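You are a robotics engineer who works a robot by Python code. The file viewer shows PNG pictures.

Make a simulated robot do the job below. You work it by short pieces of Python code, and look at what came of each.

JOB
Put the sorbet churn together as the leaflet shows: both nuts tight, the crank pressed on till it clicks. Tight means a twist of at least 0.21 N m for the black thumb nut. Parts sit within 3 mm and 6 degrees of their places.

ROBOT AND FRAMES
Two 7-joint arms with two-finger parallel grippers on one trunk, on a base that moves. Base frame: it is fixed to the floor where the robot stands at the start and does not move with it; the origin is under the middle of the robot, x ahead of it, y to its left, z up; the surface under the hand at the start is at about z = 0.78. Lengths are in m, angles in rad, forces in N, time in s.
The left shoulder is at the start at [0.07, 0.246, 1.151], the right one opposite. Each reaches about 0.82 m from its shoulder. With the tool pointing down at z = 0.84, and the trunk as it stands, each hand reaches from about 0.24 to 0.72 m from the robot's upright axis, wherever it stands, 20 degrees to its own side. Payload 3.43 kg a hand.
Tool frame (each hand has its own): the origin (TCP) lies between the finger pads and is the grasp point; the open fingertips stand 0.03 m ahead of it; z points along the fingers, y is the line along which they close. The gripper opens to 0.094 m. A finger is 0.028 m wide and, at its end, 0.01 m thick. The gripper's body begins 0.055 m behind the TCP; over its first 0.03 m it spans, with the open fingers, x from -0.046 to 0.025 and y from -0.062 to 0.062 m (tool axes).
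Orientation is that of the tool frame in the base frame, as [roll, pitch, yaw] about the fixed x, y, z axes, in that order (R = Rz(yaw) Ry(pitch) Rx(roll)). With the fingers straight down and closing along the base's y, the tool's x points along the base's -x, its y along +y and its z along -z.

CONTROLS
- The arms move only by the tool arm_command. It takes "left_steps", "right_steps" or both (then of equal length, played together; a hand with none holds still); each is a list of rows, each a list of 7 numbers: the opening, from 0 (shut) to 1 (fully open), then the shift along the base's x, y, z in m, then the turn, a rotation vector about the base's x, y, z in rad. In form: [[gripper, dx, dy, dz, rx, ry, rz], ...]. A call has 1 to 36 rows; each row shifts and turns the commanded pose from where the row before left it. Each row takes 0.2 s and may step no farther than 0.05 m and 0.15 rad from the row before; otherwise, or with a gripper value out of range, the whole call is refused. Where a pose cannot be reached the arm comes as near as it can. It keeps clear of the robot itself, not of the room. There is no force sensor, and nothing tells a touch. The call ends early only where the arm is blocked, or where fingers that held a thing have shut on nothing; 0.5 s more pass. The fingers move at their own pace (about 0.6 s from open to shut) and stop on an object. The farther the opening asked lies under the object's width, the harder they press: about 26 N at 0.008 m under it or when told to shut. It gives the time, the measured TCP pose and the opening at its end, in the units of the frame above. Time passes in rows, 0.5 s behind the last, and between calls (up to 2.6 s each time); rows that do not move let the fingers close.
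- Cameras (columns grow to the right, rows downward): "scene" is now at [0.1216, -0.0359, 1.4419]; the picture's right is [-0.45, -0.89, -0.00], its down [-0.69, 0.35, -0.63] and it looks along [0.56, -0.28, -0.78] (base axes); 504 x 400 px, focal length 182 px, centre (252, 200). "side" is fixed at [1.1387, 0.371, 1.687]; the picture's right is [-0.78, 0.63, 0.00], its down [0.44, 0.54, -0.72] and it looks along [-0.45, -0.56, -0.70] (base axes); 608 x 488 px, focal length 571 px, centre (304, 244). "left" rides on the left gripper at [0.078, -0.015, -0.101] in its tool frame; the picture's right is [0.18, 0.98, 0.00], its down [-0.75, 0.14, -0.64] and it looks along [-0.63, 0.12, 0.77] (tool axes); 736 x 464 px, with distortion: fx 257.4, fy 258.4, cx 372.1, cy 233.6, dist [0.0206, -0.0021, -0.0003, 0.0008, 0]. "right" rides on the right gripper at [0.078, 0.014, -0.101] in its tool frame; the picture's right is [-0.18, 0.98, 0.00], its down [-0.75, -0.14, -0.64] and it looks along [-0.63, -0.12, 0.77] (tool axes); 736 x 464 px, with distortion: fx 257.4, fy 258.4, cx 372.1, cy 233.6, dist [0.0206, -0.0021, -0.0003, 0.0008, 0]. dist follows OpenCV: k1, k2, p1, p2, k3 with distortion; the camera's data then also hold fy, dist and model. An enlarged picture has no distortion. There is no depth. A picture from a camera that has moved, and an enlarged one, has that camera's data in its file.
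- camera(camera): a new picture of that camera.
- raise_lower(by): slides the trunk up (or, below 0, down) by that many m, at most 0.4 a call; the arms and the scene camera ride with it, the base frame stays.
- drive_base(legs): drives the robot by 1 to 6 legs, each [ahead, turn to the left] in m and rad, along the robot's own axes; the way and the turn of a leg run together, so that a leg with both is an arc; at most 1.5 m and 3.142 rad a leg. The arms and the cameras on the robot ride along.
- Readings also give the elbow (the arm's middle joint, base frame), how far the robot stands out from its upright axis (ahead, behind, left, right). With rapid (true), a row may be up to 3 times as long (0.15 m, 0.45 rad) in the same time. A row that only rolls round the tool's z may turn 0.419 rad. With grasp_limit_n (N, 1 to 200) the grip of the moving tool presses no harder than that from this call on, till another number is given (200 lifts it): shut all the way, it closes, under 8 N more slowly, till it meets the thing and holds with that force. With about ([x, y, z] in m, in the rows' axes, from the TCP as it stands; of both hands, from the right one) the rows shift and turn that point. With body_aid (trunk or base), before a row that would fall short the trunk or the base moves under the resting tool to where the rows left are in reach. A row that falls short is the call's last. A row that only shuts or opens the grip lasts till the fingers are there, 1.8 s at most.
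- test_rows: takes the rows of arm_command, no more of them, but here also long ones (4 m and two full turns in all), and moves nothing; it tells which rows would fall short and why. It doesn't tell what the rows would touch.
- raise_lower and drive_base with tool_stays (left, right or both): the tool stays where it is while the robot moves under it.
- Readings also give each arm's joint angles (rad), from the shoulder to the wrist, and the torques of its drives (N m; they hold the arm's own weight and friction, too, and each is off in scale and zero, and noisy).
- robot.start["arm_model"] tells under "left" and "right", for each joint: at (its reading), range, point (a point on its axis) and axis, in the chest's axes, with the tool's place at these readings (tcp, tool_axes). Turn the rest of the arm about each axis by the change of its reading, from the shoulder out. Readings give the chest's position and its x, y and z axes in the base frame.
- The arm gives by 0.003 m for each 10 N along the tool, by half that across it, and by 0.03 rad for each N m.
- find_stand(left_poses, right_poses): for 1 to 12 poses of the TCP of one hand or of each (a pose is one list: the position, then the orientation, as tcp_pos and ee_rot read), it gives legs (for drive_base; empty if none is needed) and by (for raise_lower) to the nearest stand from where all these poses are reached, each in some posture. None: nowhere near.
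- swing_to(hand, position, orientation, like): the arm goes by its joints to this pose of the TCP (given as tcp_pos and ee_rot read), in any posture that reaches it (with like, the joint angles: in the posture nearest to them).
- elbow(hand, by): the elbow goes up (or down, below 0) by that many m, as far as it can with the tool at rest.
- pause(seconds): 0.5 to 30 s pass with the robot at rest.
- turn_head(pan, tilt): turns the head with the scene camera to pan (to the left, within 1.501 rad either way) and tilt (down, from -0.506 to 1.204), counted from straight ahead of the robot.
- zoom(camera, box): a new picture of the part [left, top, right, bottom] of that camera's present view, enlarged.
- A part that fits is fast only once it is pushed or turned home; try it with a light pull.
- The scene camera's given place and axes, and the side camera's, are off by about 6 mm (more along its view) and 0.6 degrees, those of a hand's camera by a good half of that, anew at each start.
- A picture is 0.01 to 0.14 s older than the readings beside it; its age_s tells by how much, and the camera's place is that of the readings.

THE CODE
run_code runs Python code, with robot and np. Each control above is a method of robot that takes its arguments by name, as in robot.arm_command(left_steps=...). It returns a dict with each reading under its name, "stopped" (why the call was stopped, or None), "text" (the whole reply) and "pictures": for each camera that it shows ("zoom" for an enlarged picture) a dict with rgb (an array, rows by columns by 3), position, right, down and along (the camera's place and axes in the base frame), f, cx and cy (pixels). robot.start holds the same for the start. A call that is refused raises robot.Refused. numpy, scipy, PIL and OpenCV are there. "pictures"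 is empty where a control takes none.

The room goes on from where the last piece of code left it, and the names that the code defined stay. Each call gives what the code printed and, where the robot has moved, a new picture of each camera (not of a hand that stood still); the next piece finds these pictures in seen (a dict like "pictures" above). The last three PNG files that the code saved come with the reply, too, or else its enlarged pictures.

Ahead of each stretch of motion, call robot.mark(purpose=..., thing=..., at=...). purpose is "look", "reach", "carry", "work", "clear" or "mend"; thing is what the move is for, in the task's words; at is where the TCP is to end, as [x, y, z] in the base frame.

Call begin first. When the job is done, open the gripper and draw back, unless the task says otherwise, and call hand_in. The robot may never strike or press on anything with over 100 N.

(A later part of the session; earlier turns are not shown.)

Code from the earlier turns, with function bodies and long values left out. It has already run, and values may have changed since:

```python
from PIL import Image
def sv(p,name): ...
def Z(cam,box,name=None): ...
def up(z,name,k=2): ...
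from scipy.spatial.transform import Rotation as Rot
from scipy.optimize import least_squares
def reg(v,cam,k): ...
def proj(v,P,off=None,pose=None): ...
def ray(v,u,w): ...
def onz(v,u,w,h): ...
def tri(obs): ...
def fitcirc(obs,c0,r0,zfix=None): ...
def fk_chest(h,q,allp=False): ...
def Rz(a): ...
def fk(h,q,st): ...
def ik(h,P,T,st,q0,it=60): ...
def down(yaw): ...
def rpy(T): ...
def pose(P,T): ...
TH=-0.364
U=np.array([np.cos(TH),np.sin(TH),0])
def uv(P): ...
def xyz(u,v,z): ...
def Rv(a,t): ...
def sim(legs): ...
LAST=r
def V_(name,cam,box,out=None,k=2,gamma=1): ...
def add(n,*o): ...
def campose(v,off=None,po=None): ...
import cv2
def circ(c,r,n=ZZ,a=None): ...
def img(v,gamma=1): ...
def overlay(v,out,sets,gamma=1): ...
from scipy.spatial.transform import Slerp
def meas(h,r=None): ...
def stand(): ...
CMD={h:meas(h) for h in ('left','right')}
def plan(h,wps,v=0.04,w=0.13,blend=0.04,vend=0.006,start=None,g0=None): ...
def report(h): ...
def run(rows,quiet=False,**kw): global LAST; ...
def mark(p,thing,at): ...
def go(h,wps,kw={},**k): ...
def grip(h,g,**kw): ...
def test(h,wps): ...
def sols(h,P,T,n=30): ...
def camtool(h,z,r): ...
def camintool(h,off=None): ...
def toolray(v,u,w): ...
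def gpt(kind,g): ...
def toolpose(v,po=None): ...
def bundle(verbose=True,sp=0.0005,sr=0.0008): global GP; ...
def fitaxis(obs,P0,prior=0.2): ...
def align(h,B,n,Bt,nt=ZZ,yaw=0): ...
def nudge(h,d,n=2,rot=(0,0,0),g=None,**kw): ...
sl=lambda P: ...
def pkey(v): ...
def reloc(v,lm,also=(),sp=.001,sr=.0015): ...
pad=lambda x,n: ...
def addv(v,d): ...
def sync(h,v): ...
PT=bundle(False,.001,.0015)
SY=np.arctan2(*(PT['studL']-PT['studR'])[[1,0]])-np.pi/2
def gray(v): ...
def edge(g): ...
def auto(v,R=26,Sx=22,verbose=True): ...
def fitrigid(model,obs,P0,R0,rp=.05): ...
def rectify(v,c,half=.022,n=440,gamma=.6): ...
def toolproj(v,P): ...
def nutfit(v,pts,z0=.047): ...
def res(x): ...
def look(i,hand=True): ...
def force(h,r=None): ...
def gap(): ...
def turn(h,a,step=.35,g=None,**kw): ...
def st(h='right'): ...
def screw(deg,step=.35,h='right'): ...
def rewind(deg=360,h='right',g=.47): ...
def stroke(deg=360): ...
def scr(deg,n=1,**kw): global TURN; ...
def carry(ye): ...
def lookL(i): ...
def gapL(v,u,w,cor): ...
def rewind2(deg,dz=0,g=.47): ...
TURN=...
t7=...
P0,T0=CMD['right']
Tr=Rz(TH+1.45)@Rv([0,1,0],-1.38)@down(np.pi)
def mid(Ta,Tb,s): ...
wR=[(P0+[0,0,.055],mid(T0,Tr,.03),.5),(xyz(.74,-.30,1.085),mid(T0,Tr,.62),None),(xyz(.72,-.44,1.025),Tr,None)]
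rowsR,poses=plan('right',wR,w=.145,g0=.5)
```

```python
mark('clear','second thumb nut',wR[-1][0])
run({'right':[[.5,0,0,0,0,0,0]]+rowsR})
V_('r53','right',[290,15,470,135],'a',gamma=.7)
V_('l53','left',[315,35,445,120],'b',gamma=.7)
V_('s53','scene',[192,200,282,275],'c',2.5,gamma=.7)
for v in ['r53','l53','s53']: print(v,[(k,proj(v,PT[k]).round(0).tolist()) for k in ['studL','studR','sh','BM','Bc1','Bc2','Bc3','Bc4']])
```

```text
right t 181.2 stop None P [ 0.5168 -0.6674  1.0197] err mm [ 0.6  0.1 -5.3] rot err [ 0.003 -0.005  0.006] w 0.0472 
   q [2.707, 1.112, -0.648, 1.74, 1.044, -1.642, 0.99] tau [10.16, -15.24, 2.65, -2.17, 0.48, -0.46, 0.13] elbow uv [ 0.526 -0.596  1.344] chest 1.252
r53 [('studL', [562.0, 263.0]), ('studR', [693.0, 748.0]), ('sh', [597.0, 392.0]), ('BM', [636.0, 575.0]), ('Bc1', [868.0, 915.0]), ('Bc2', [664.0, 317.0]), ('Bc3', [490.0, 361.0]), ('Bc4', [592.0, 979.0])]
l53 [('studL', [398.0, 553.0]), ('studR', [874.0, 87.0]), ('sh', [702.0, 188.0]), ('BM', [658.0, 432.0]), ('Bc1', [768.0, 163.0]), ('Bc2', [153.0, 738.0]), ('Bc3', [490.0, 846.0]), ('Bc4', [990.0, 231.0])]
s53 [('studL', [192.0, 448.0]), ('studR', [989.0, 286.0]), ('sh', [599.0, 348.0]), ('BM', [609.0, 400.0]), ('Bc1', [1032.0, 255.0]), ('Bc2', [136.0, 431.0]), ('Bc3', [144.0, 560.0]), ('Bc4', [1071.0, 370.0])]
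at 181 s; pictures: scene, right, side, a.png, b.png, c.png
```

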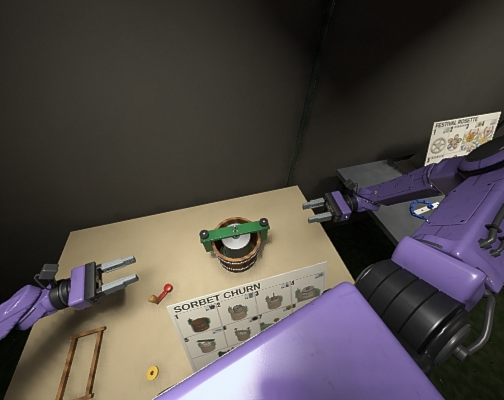

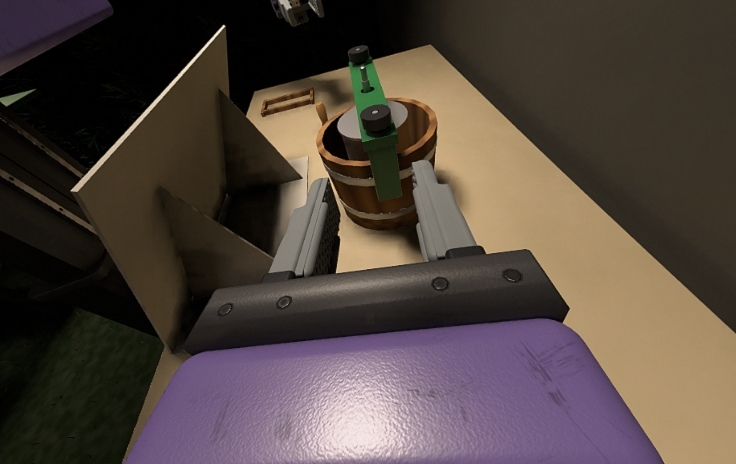

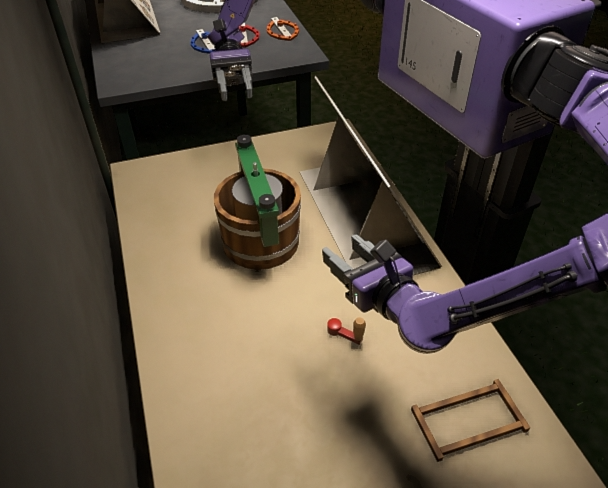

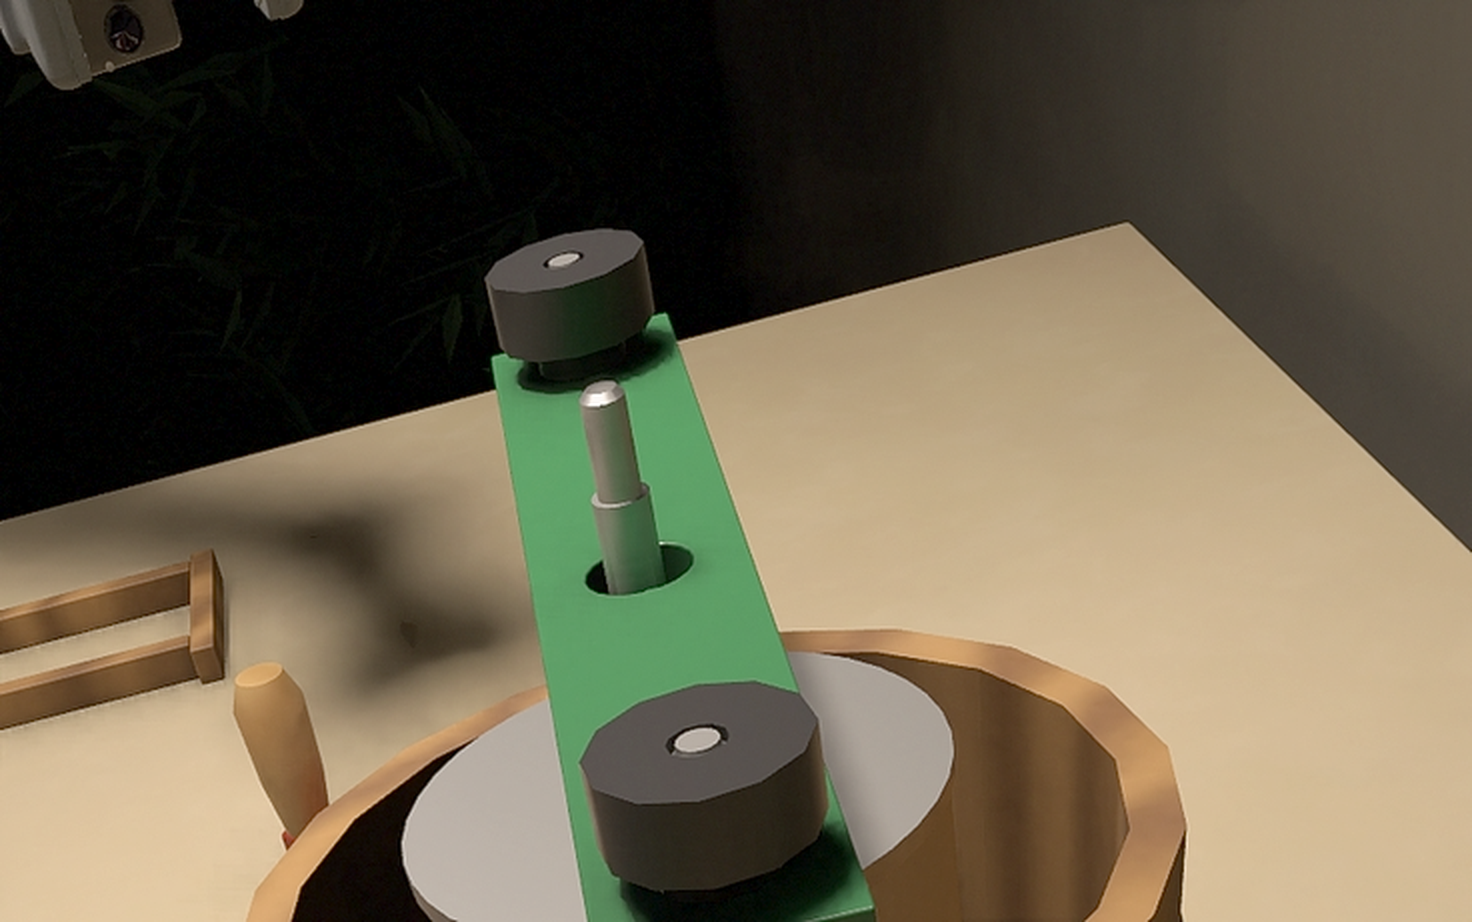

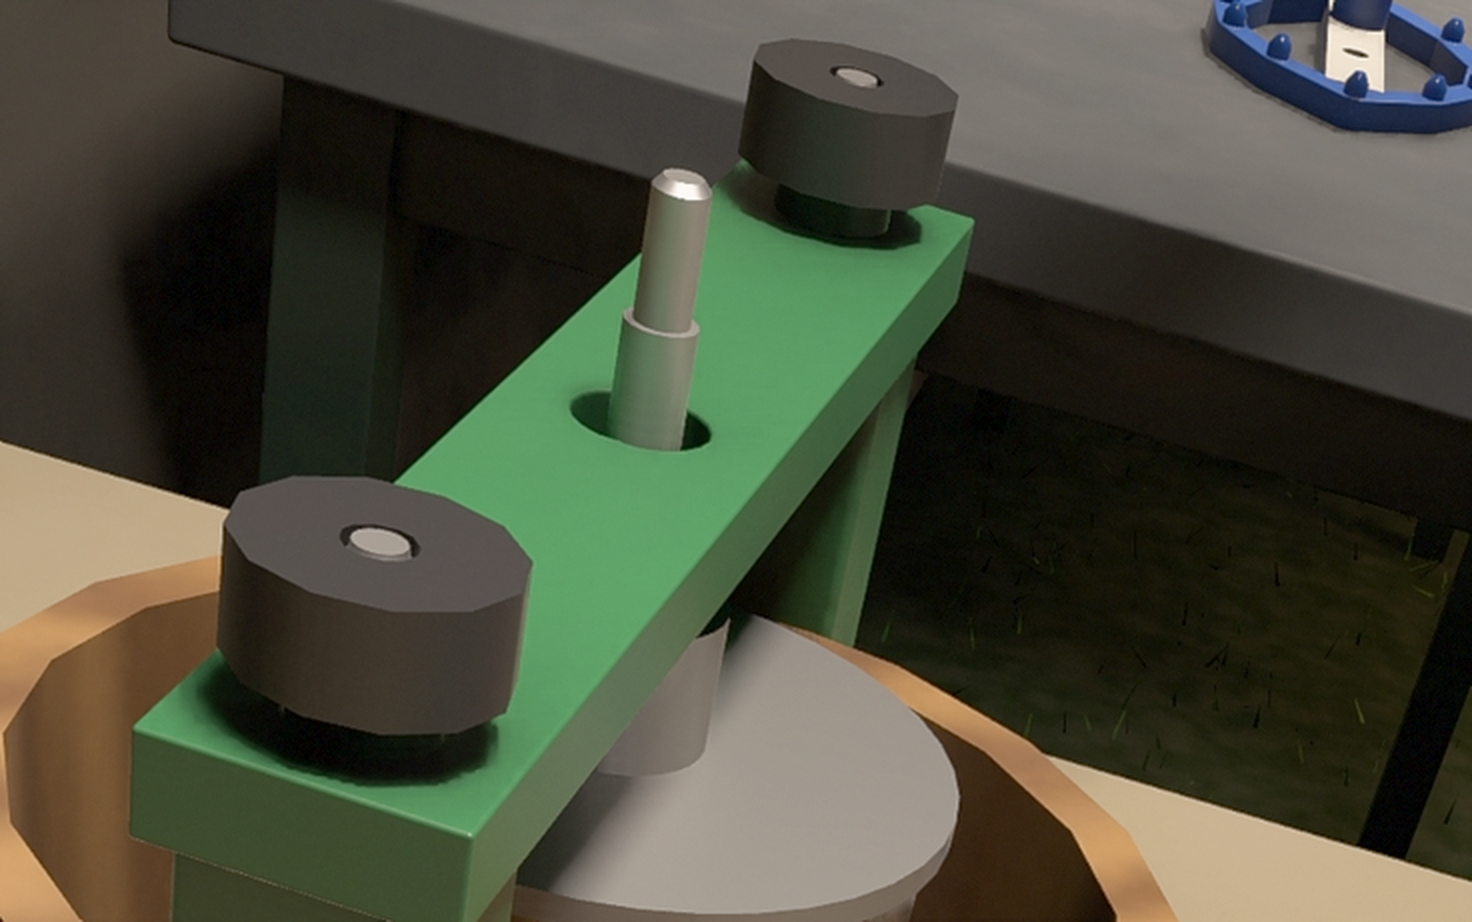

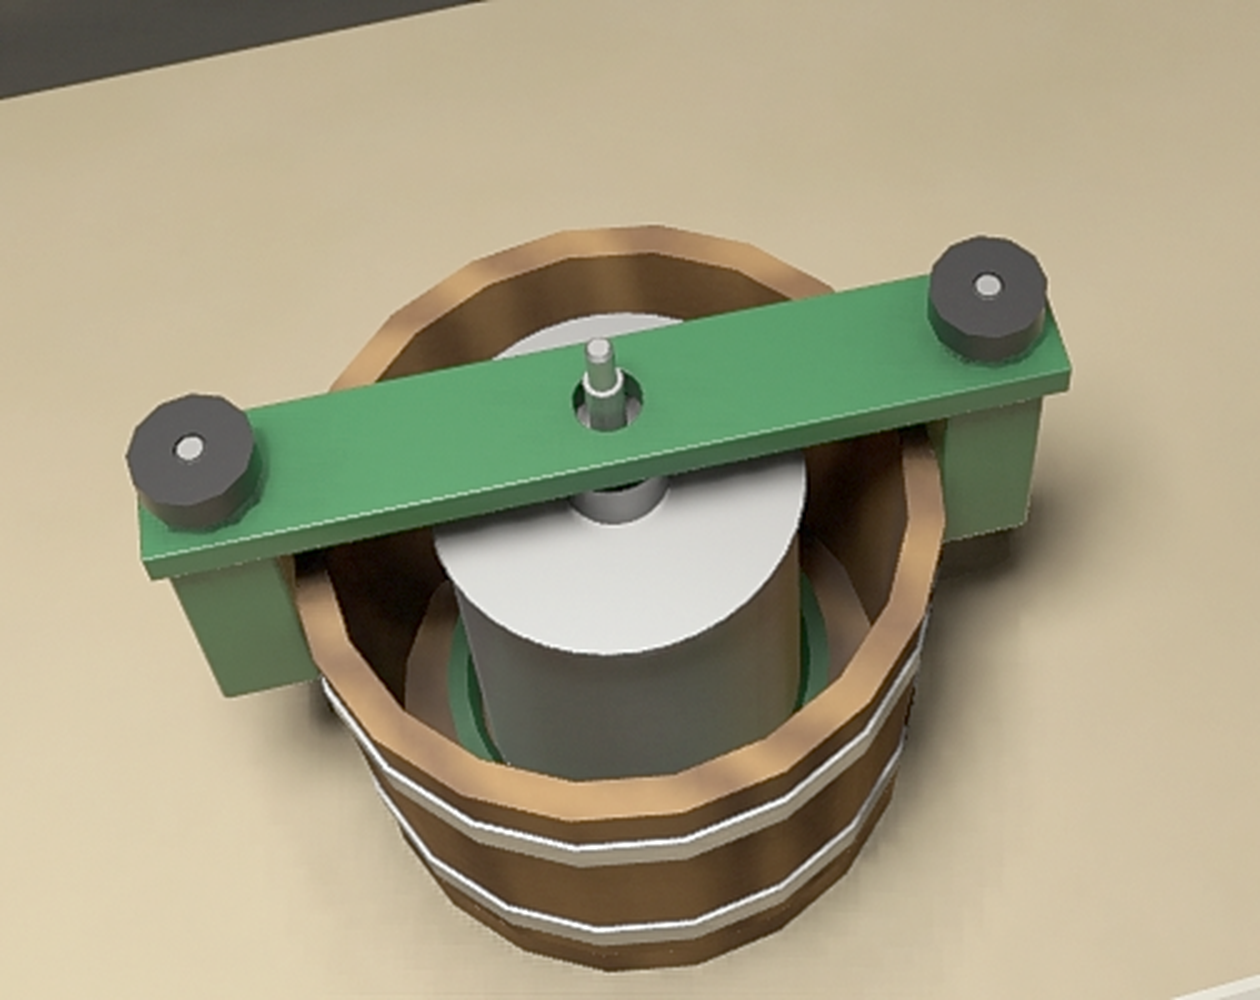

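```python
reloc('r53',{'studL':(564,260),'studR':(697,739),'Bc2':(667,313),'Bc3':(492,357),'Bc1':(873,906)})
reloc('l53',{'studL':(380,541),'studR':(857,76),'Bc2':(134,726),'Bc3':(472,836),'Bc4':(974,221)})
reloc('s53',{'studL':(189.5,447.5),'studR':(988,285),'Bc3':(142,560),'Bc4':(1070,370)})
for nm,o in {'sh':[(601,387),(682,177),(598.5,348)],'BM':[(639,569),(641,421),(608,400)],'shoulder':[(620,495),(661,324),(602.5,381)]}.items():
    r=tri([(v,*p) for v,p in zip(['r53','l53','s53'],o)]); print(nm,r, PT.get(nm))
B=PT['bush'].copy(); print(B,onz('sb',478,399,.799))
P0,T0=CMD['left']
for yb in [TH+np.pi,TH+np.pi-.4,TH+np.pi+.5,TH,TH-.5]:
    Tb=down(yb)
    w=[(xyz(.56,.18,.90),mid(T0,Tb,.75),.6),(B+.045*U+[0,0,.05],mid(T0,Tb,.95),None),(B+[0,0,.036],Tb,None),(B+[0,0,.0225],Tb,None)]
    rows,poses=plan('left',w,w=.145); print(round(yb,2),len(rows),robot.test_rows(left_steps=rows)['text'])
```

```text
reloc r53 [-0.0006  0.0015  0.      0.0011 -0.0003  0.0006] [ 0.4 -1.1  0.2  0.5 -0.6  0.1  0.3  0.2 -0.4  0.4]
reloc l53 [ 0.0008  0.0006  0.0003 -0.0011  0.0026  0.0018] [-0.8  0.1  0.6  0.2  0.5  0.5 -0.2 -0.7  0.4 -0. ]
reloc s53 [ 0.0002  0.0001  0.0006 -0.0001  0.0003  0.    ] [ 0.2 -0.1 -0.4  0.6  0.2 -0.  -0.  -0.4]
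sh (array([ 0.6388, -0.4183,  1.0007]), [np.float64(0.09), np.float64(0.2), np.float64(0.24)]) [ 0.6388 -0.4182  1.0009]
BM (array([ 0.6391, -0.4193,  0.9728]), [np.float64(0.08), np.float64(0.11), np.float64(0.11)]) [ 0.6392 -0.4191  0.9728]
shoulder (array([ 0.6386, -0.4182,  0.9846]), [np.float64(0.06), np.float64(0.14), np.float64(0.18)]) None
[ 0.4723 -0.0078  0.7995] [ 0.4723 -0.0075  0.799 ]
2.78 17 every row is in reach
2.38 16 every row is in reach
3.28 19 every row is in reach
-0.36 19 every row is in reach
-0.86 21 every row is in reach
at 181 s; pictures: scene, side
```

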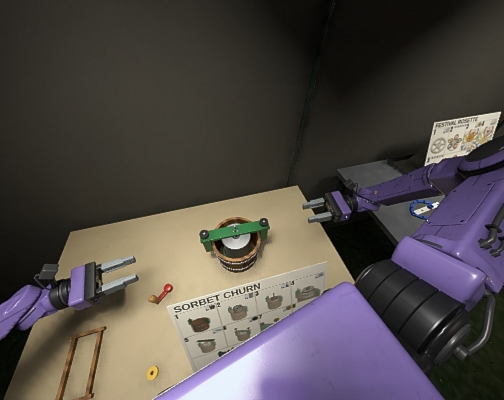

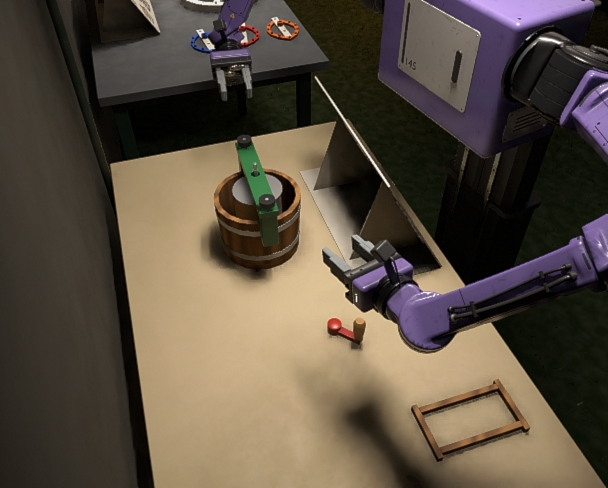

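```python
PT['sh']=np.array([.6388,-.4183,1.0007]); PT['BM']=np.array([.6391,-.4193,.9728]); PT['shoulder']=np.array([.6386,-.4182,.9846])
yb=TH+np.pi; Tb=down(yb)
w=[(xyz(.56,.18,.90),mid(T0,Tb,.75),.56),(B+.035*U+[0,0,.052],mid(T0,Tb,.95),None),(B+[0,0,.038],Tb,None)]
rows,poses=plan('left',w,w=.145)
HP=np.array([[x,y,z] for x in(-.046,.025) for y in (-.08,.08) for z in (-.055,-.13)]+[[.115,y,z] for y in(-.045,.02) for z in(-.07,-.13)]+[[0,y,.03] for y in(-.04,.04)])
A=np.array([[uv(P+T@h) for h in HP] for P,T in poses]); print(A.min((0,1)),A.max((0,1)))
t=robot.test_rows(left_steps=rows)['text']; print(t); assert 'every row' in t and A[:,:,1].min()>.07
mark('reach','yellow bush',B+[0,0,.0225])
run({'left':rows})
V_('l54','left',[300,120,450,220],'a',gamma=.7)
V_('s54','scene',[120,340,185,395],'b',2.5,gamma=.7)
```

```text
[0.3981 0.0809 0.8075] [0.7326 0.3266 1.1598]
every row is in reach
left t 185.0 stop None P [ 0.4728 -0.0094  0.8364] err mm [ 0.5 -1.6 -1.1] rot err [ 0.004  0.001 -0.   ] w 0.0531 
   q [1.901, 0.522, 0.126, 2.489, 0.262, 0.787, 1.904] tau [9.48, -2.19, 2.12, 2.87, -0.15, 0.27, 0.07] elbow uv [0.531 0.327 1.304] chest 1.2519
at 185 s; pictures: scene, left, side, a.png, b.png
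```

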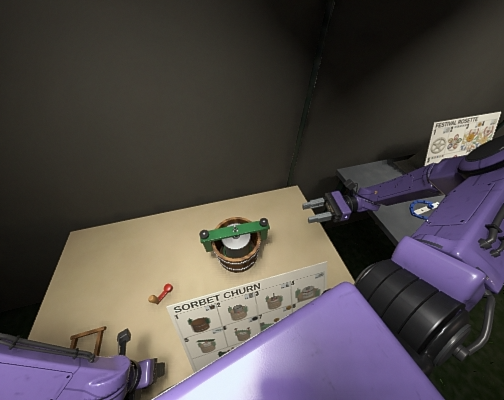

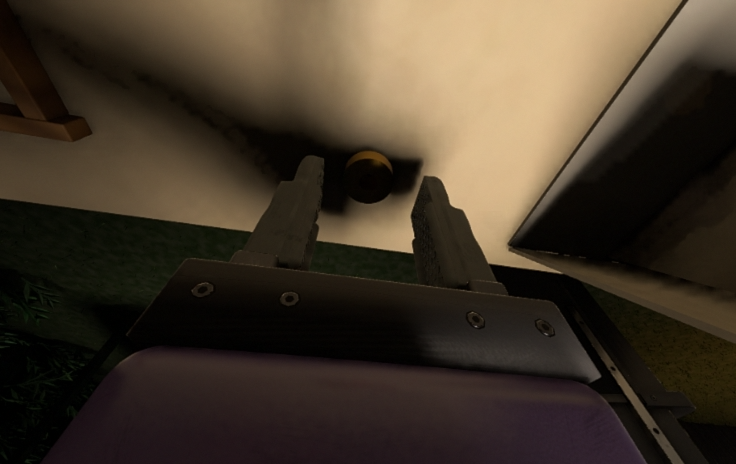

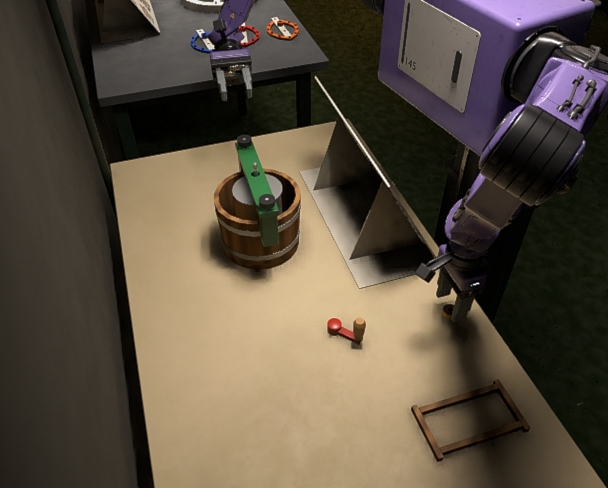

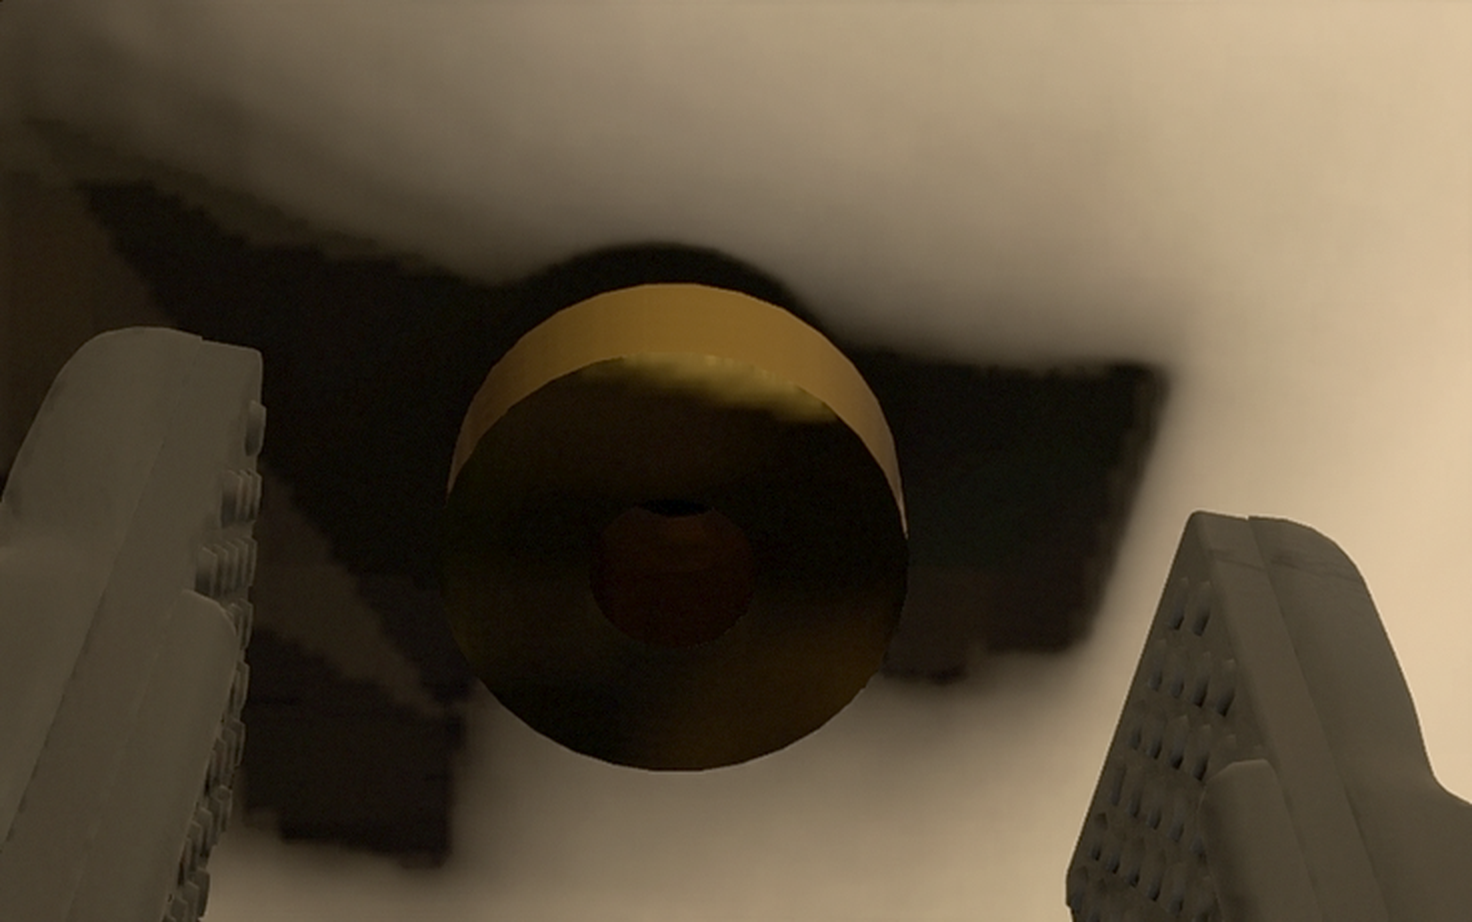

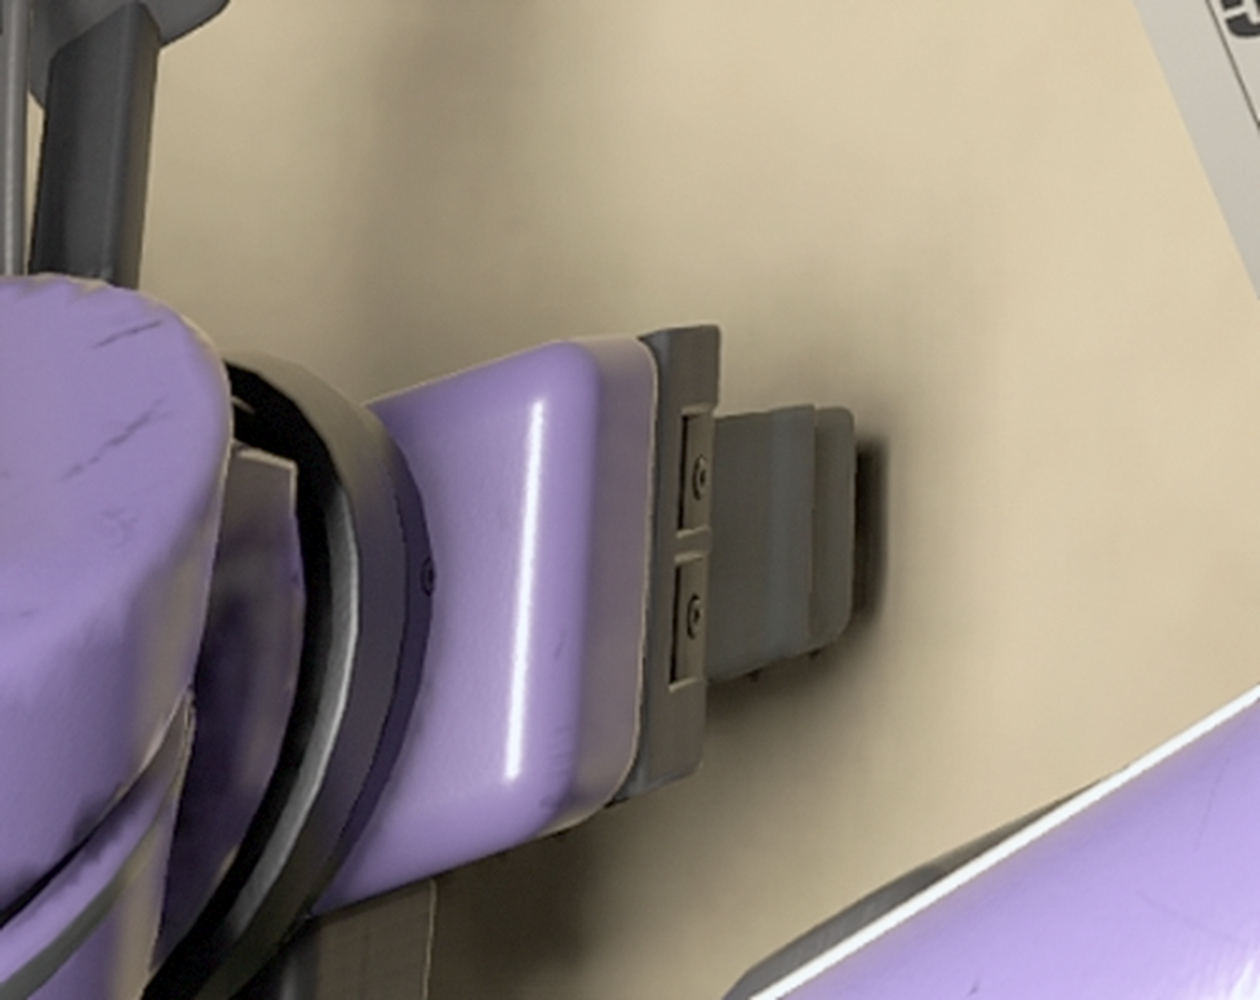

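```python
from scipy.ndimage import map_coordinates, gaussian_filter
def snap(v,pp,nn,R=8,gam=.5):
    im=img(v,gam).astype(float); im=gaussian_filter(im,(1.3,1.3,0)); s=np.arange(-R,R+.01,.25); out=[];sc=[]
    for p,n in zip(pp,nn):
        tg=np.array([-n[1],n[0]]); g=0
        for k in (-3,-1.5,0,1.5,3):
            q=p+k*tg+s[:,None]*n-.5
            g=g+np.array([map_coordinates(im[:,:,c],[q[:,1],q[:,0]],order=1) for c in range(3)])
        d=np.linalg.norm(g[:,8:]-g[:,:-8],axis=0)/5; i=d.argmax(); out.append(p+s[i+4]*n); sc.append(d[i])
    return np.array(out),np.array(sc)
def edgefit(v,fun,x0,R=(14,6,4),prior=None,thr=4):
    # fun(x,eps)-> projected points along curves (eps shifts along the curve)
    x=np.array(x0,float)
    for r in R:
        p=fun(x,0); tg=fun(x,1e-3)-p; tg/=np.linalg.norm(tg,axis=1)[:,None]; n=np.c_[-tg[:,1],tg[:,0]]
        q,sc=snap(v,p,n,r); ok=sc>thr
        s=least_squares(lambda x:np.r_[((fun(x,0)-q)*n).sum(1)[ok],prior(x) if prior else []],x,x_scale=.001,loss='cauchy'); x=s.x
    print('n',ok.sum(),'/',len(ok),'med',np.median(np.abs(s.fun)).round(2)); return x
def tc(c,r,a): return np.array(c)+r*np.c_[np.cos(a),np.sin(a),0*a]
def tover(v,out,sets,gamma=.5):
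    im=img(v,gamma); cols=[(255,0,0),(0,255,255),(255,255,0),(255,0,255),(0,255,0)]
    for i,P in enumerate(sets):
        for p in np.atleast_2d(P): cv2.circle(im,(int((p[0]-.5)*16),int((p[1]-.5)*16)),24,cols[i%5],-1,cv2.LINE_AA,4)
    Image.fromarray(im).save(out+'.png')
P,T=toolpose('l54'); b0=T.T@(B-P); print(b0)
aa=np.linspace(0,2*np.pi,60,endpoint=False); af=np.linspace(-1.2,.9,25)
f=lambda x,e: toolproj('l54',np.vstack([tc([x[0],x[1],b0[2]],x[2],aa+e),tc([x[0],x[1],b0[2]+x[3]],x[2],af+e),tc([x[0],x[1],b0[2]],x[4],aa[::2]+e)]))
x=edgefit('l54',f,[b0[0],b0[1],.015,.010,.0053],thr=2); print(x*1000)
tover('l54','a',[f(x,0)],.4)
V_('d54','side',[410,275,500,345],'b',2,gamma=.7)
overlay('d54','b',[circ(B,x[2])[::3],circ(B-[0,0,x[3]],x[2])[::3]],.7)
```

```text
[ 0.0004 -0.0008  0.0391]
n 115 / 115 med 0.46
[-0.7127 -1.3718 14.9499 10.324   5.3171]
at 185 s; pictures: a.png, b.png
```

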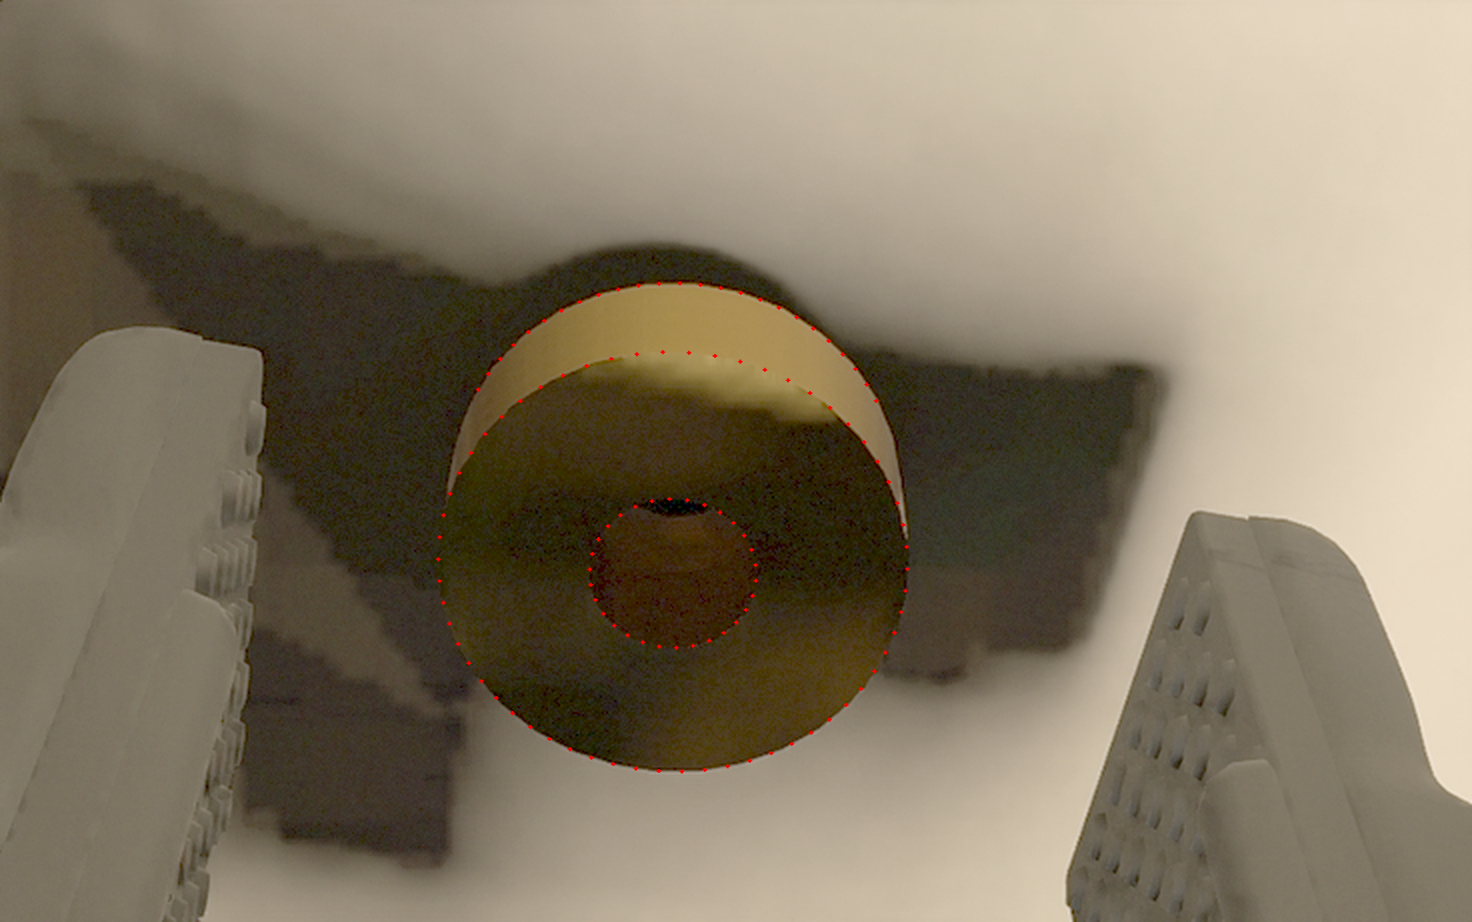

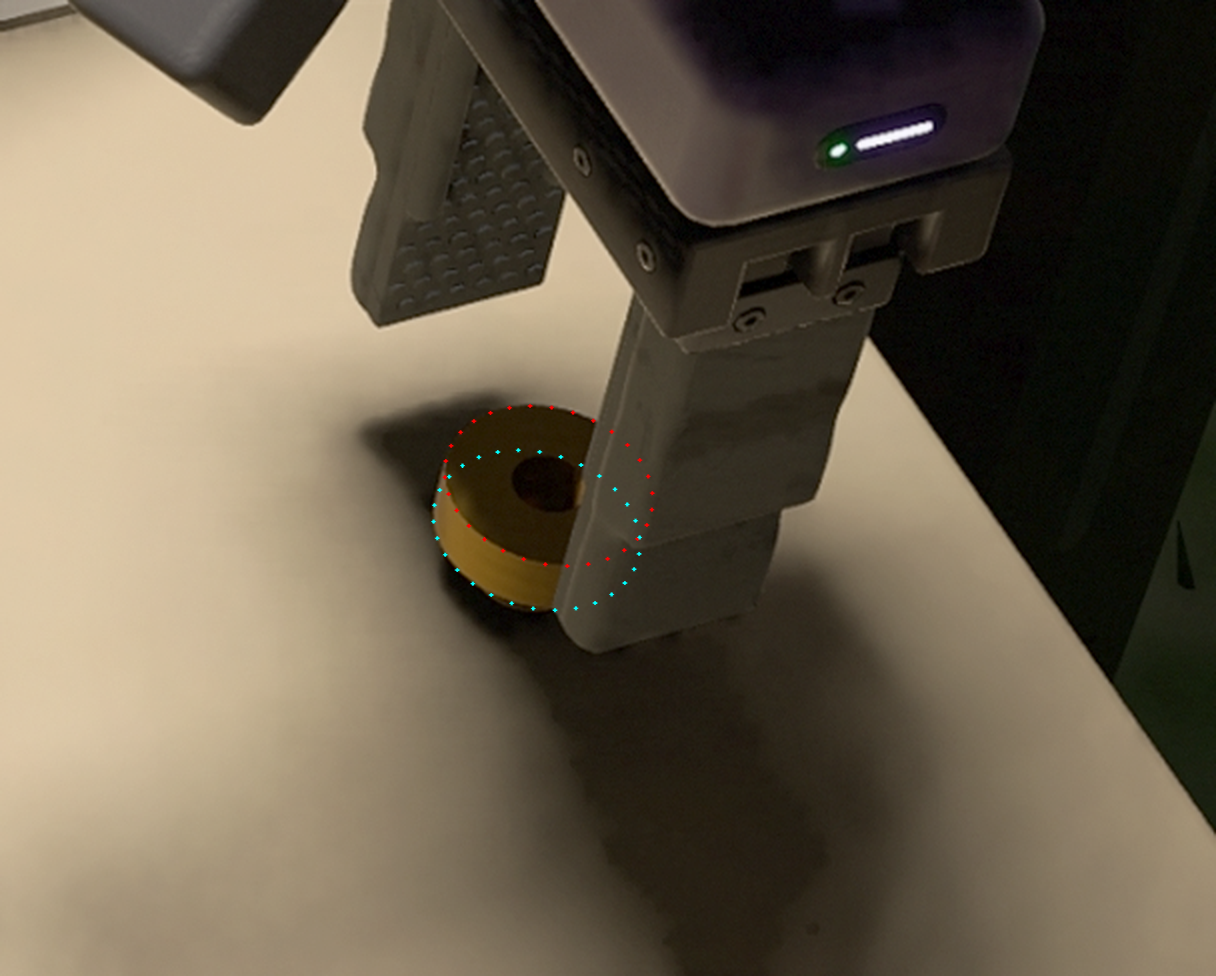

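```python
P,T=CMD['left']; Pg=P+T@(np.array([-.0007,-.0013,.0392])-[0,0,.0225])
go('left',[(Pg,None,.5)],v=.01); grip('left',0)
V_('l55','left',[300,130,450,230],'a',gamma=.5)
def fb(v): return lambda x,e: toolproj(v,np.vstack([tc([0,0,0],.015,np.r_[np.linspace(-.9,.9,20),np.linspace(2.3,3.9,20)]+e),tc([0,0,.0103],.015,np.linspace(-.9,.8,20)+e),tc([0,0,0],.00533,aa[::2]+e)])@Rot.from_rotvec([x[3],x[4],0]).as_matrix().T+x[:3])
x=edgefit('l55',fb('l55'),[0,0,.0225,0,0],R=(20,8,4),thr=2,prior=lambda x:x[3:]/.01); print(x*1000)
tover('l55','a',[fb('l55')(x,0)],.4)
V_('d55','side',[410,275,500,345],'b',2,gamma=.7)
```

```text
left t 186.1 stop None P [ 0.4722 -0.0056  0.8207] err mm [ 0.1  0.7 -0.1] rot err [ 0.006  0.002 -0.   ] w 0.0467 
   q [1.838, 0.518, 0.133, 2.436, 0.229, 0.784, 1.923] tau [9.43, -1.75, 2.23, 3.37, -0.25, 0.25, 0.09] elbow uv [0.535 0.327 1.288] chest 1.25
left t 186.7 stop None P [ 0.4718 -0.006   0.8212] err mm [-0.3  0.3  0.4] rot err [ 0.006  0.002 -0.   ] w 0.0283 
   q [1.838, 0.517, 0.134, 2.44, 0.23, 0.787, 1.922] tau [10.01, -2.42, 2.18, 3.29, -0.11, 0.12, 0.07] elbow uv [0.535 0.327 1.291] chest 1.25
n 90 / 90 med 0.27
[-0.5747  0.0353 22.2579 -5.7564  5.4755]
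at 187 s; pictures: scene, left, side, a.png, b.png
```

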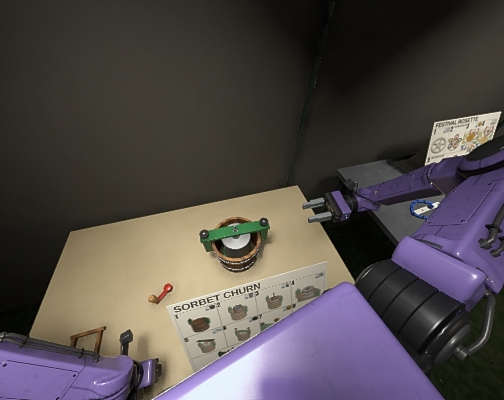

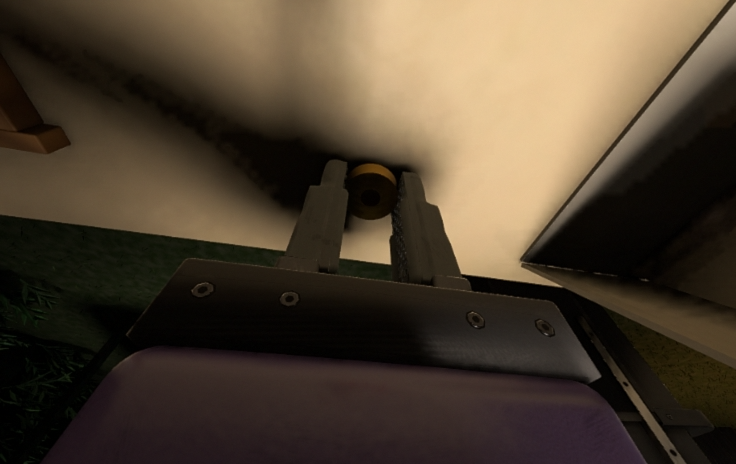

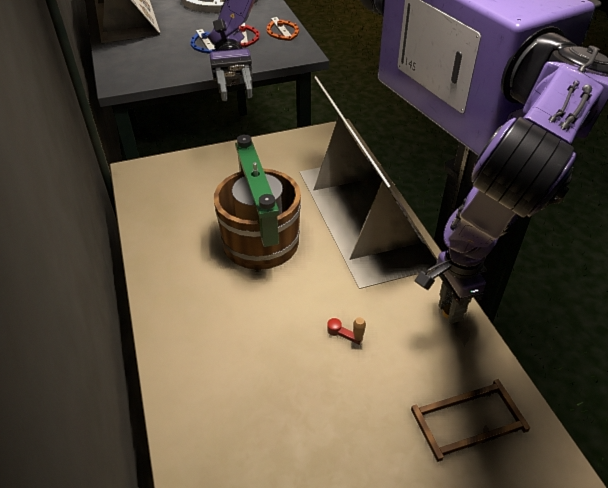

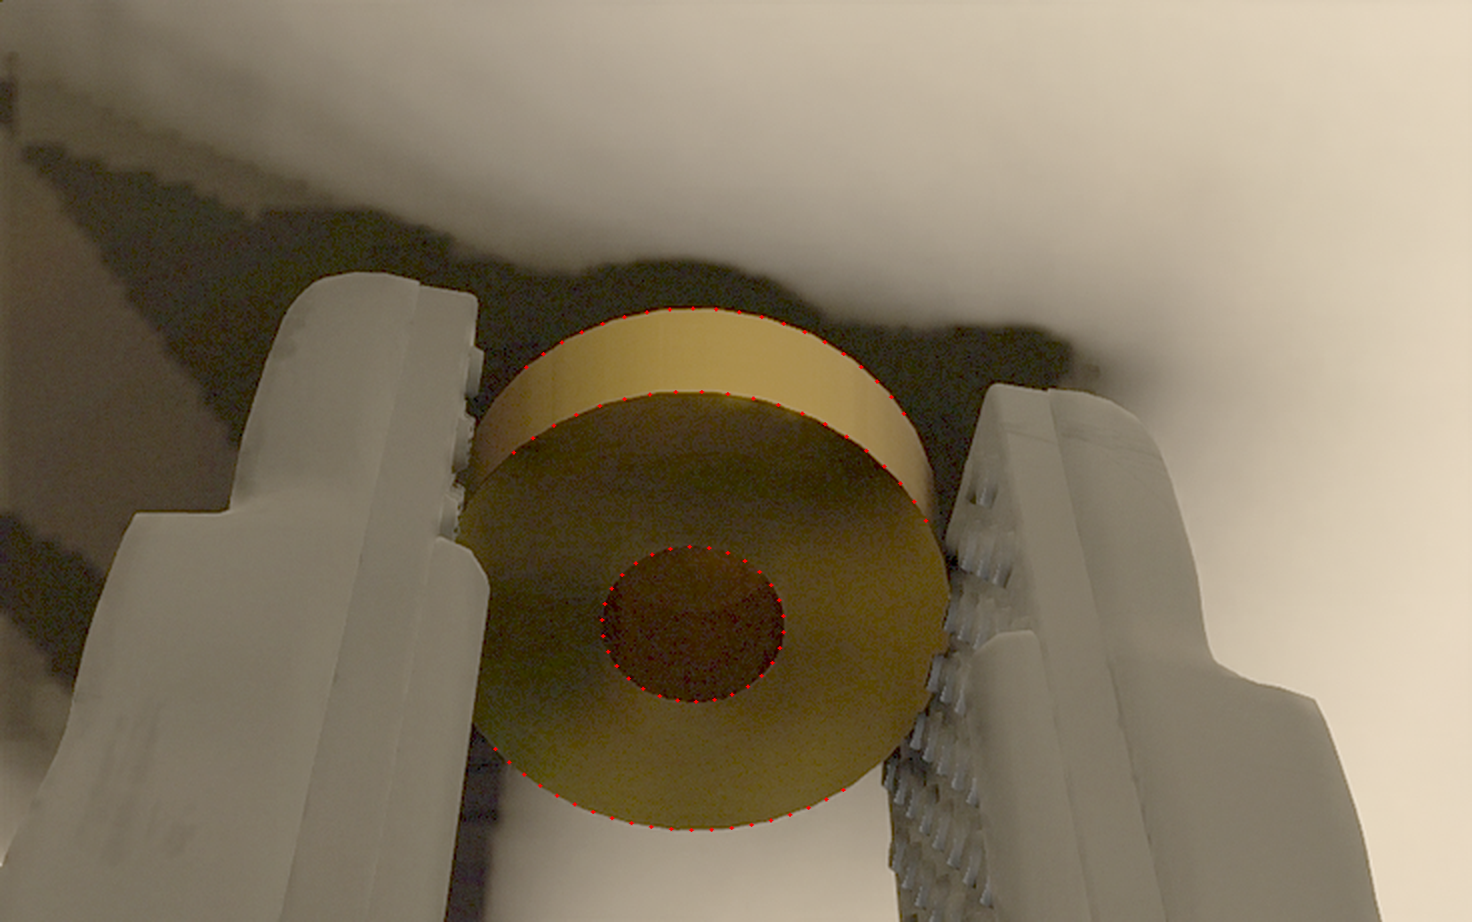

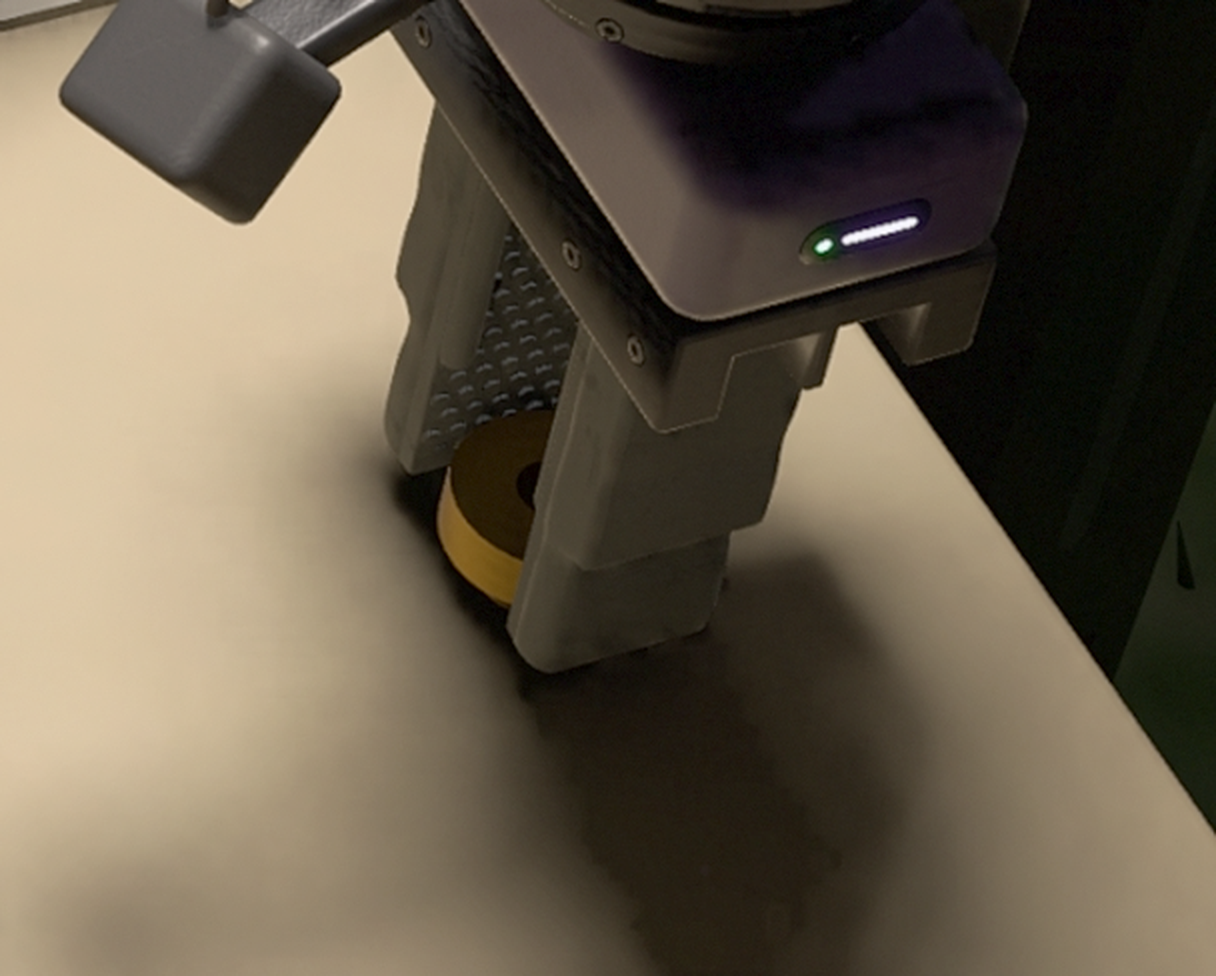

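```python
BX=x[:3].copy(); Pg,Tb=CMD['left']; SH=PT['sh']
Tc=down(SY+np.pi); Ph=SH+[0,0,.0065+.020]-Tc@BX
w=[(Pg+.003*U+[0,0,.018],None,None),(xyz(.55,.168,.925),None,None),(xyz(.69,.13,1.06),None,None),(xyz(.745,-.03,1.085),None,None),(np.r_[Ph[:2],1.08],Tc,None),(Ph,Tc,None)]
rows,poses=plan('left',w); t=robot.test_rows(left_steps=rows+[[0,0,0,-.02,0,0,0]]*3)['text']; print(len(rows),t)
print(np.array([uv(p) for p,_ in poses]).round(3)[:8])
assert 'every row' in t
mark('carry','yellow bush',np.r_[Ph[:2],1.005])
run({'left':rows}); print(force('left'))
V_('l56','left',[170,90,570,300],'a',gamma=.6)
V_('r56','right',[305,25,435,130],'b',gamma=.6)
V_('s56','scene',[192,200,282,275],'c',2.5,gamma=.7)
```

```text
21 every row is in reach
[[0.446 0.162 0.833]
 [0.461 0.163 0.851]
 [0.488 0.164 0.873]
 [0.517 0.166 0.897]
 [0.546 0.168 0.922]
 [0.573 0.162 0.948]
 [0.6   0.154 0.974]
 [0.627 0.147 1.   ]]
left t 192.3 stop None P [ 0.6394 -0.4169  1.0485] err mm [ 0.1  1.6 -1. ] rot err [ 0.005  0.003 -0.002] w 0.0283 
   q [1.939, -0.175, 1.145, 1.325, 1.658, 1.452, 0.682] tau [16.26, 3.07, 7.16, -3.94, -0.22, 0.16, 0.09] elbow uv [0.591 0.117 1.338] chest 1.2496
[-4.3 10.  39.8]
at 192 s; pictures: scene, left, side, a.png, b.png, c.png
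```

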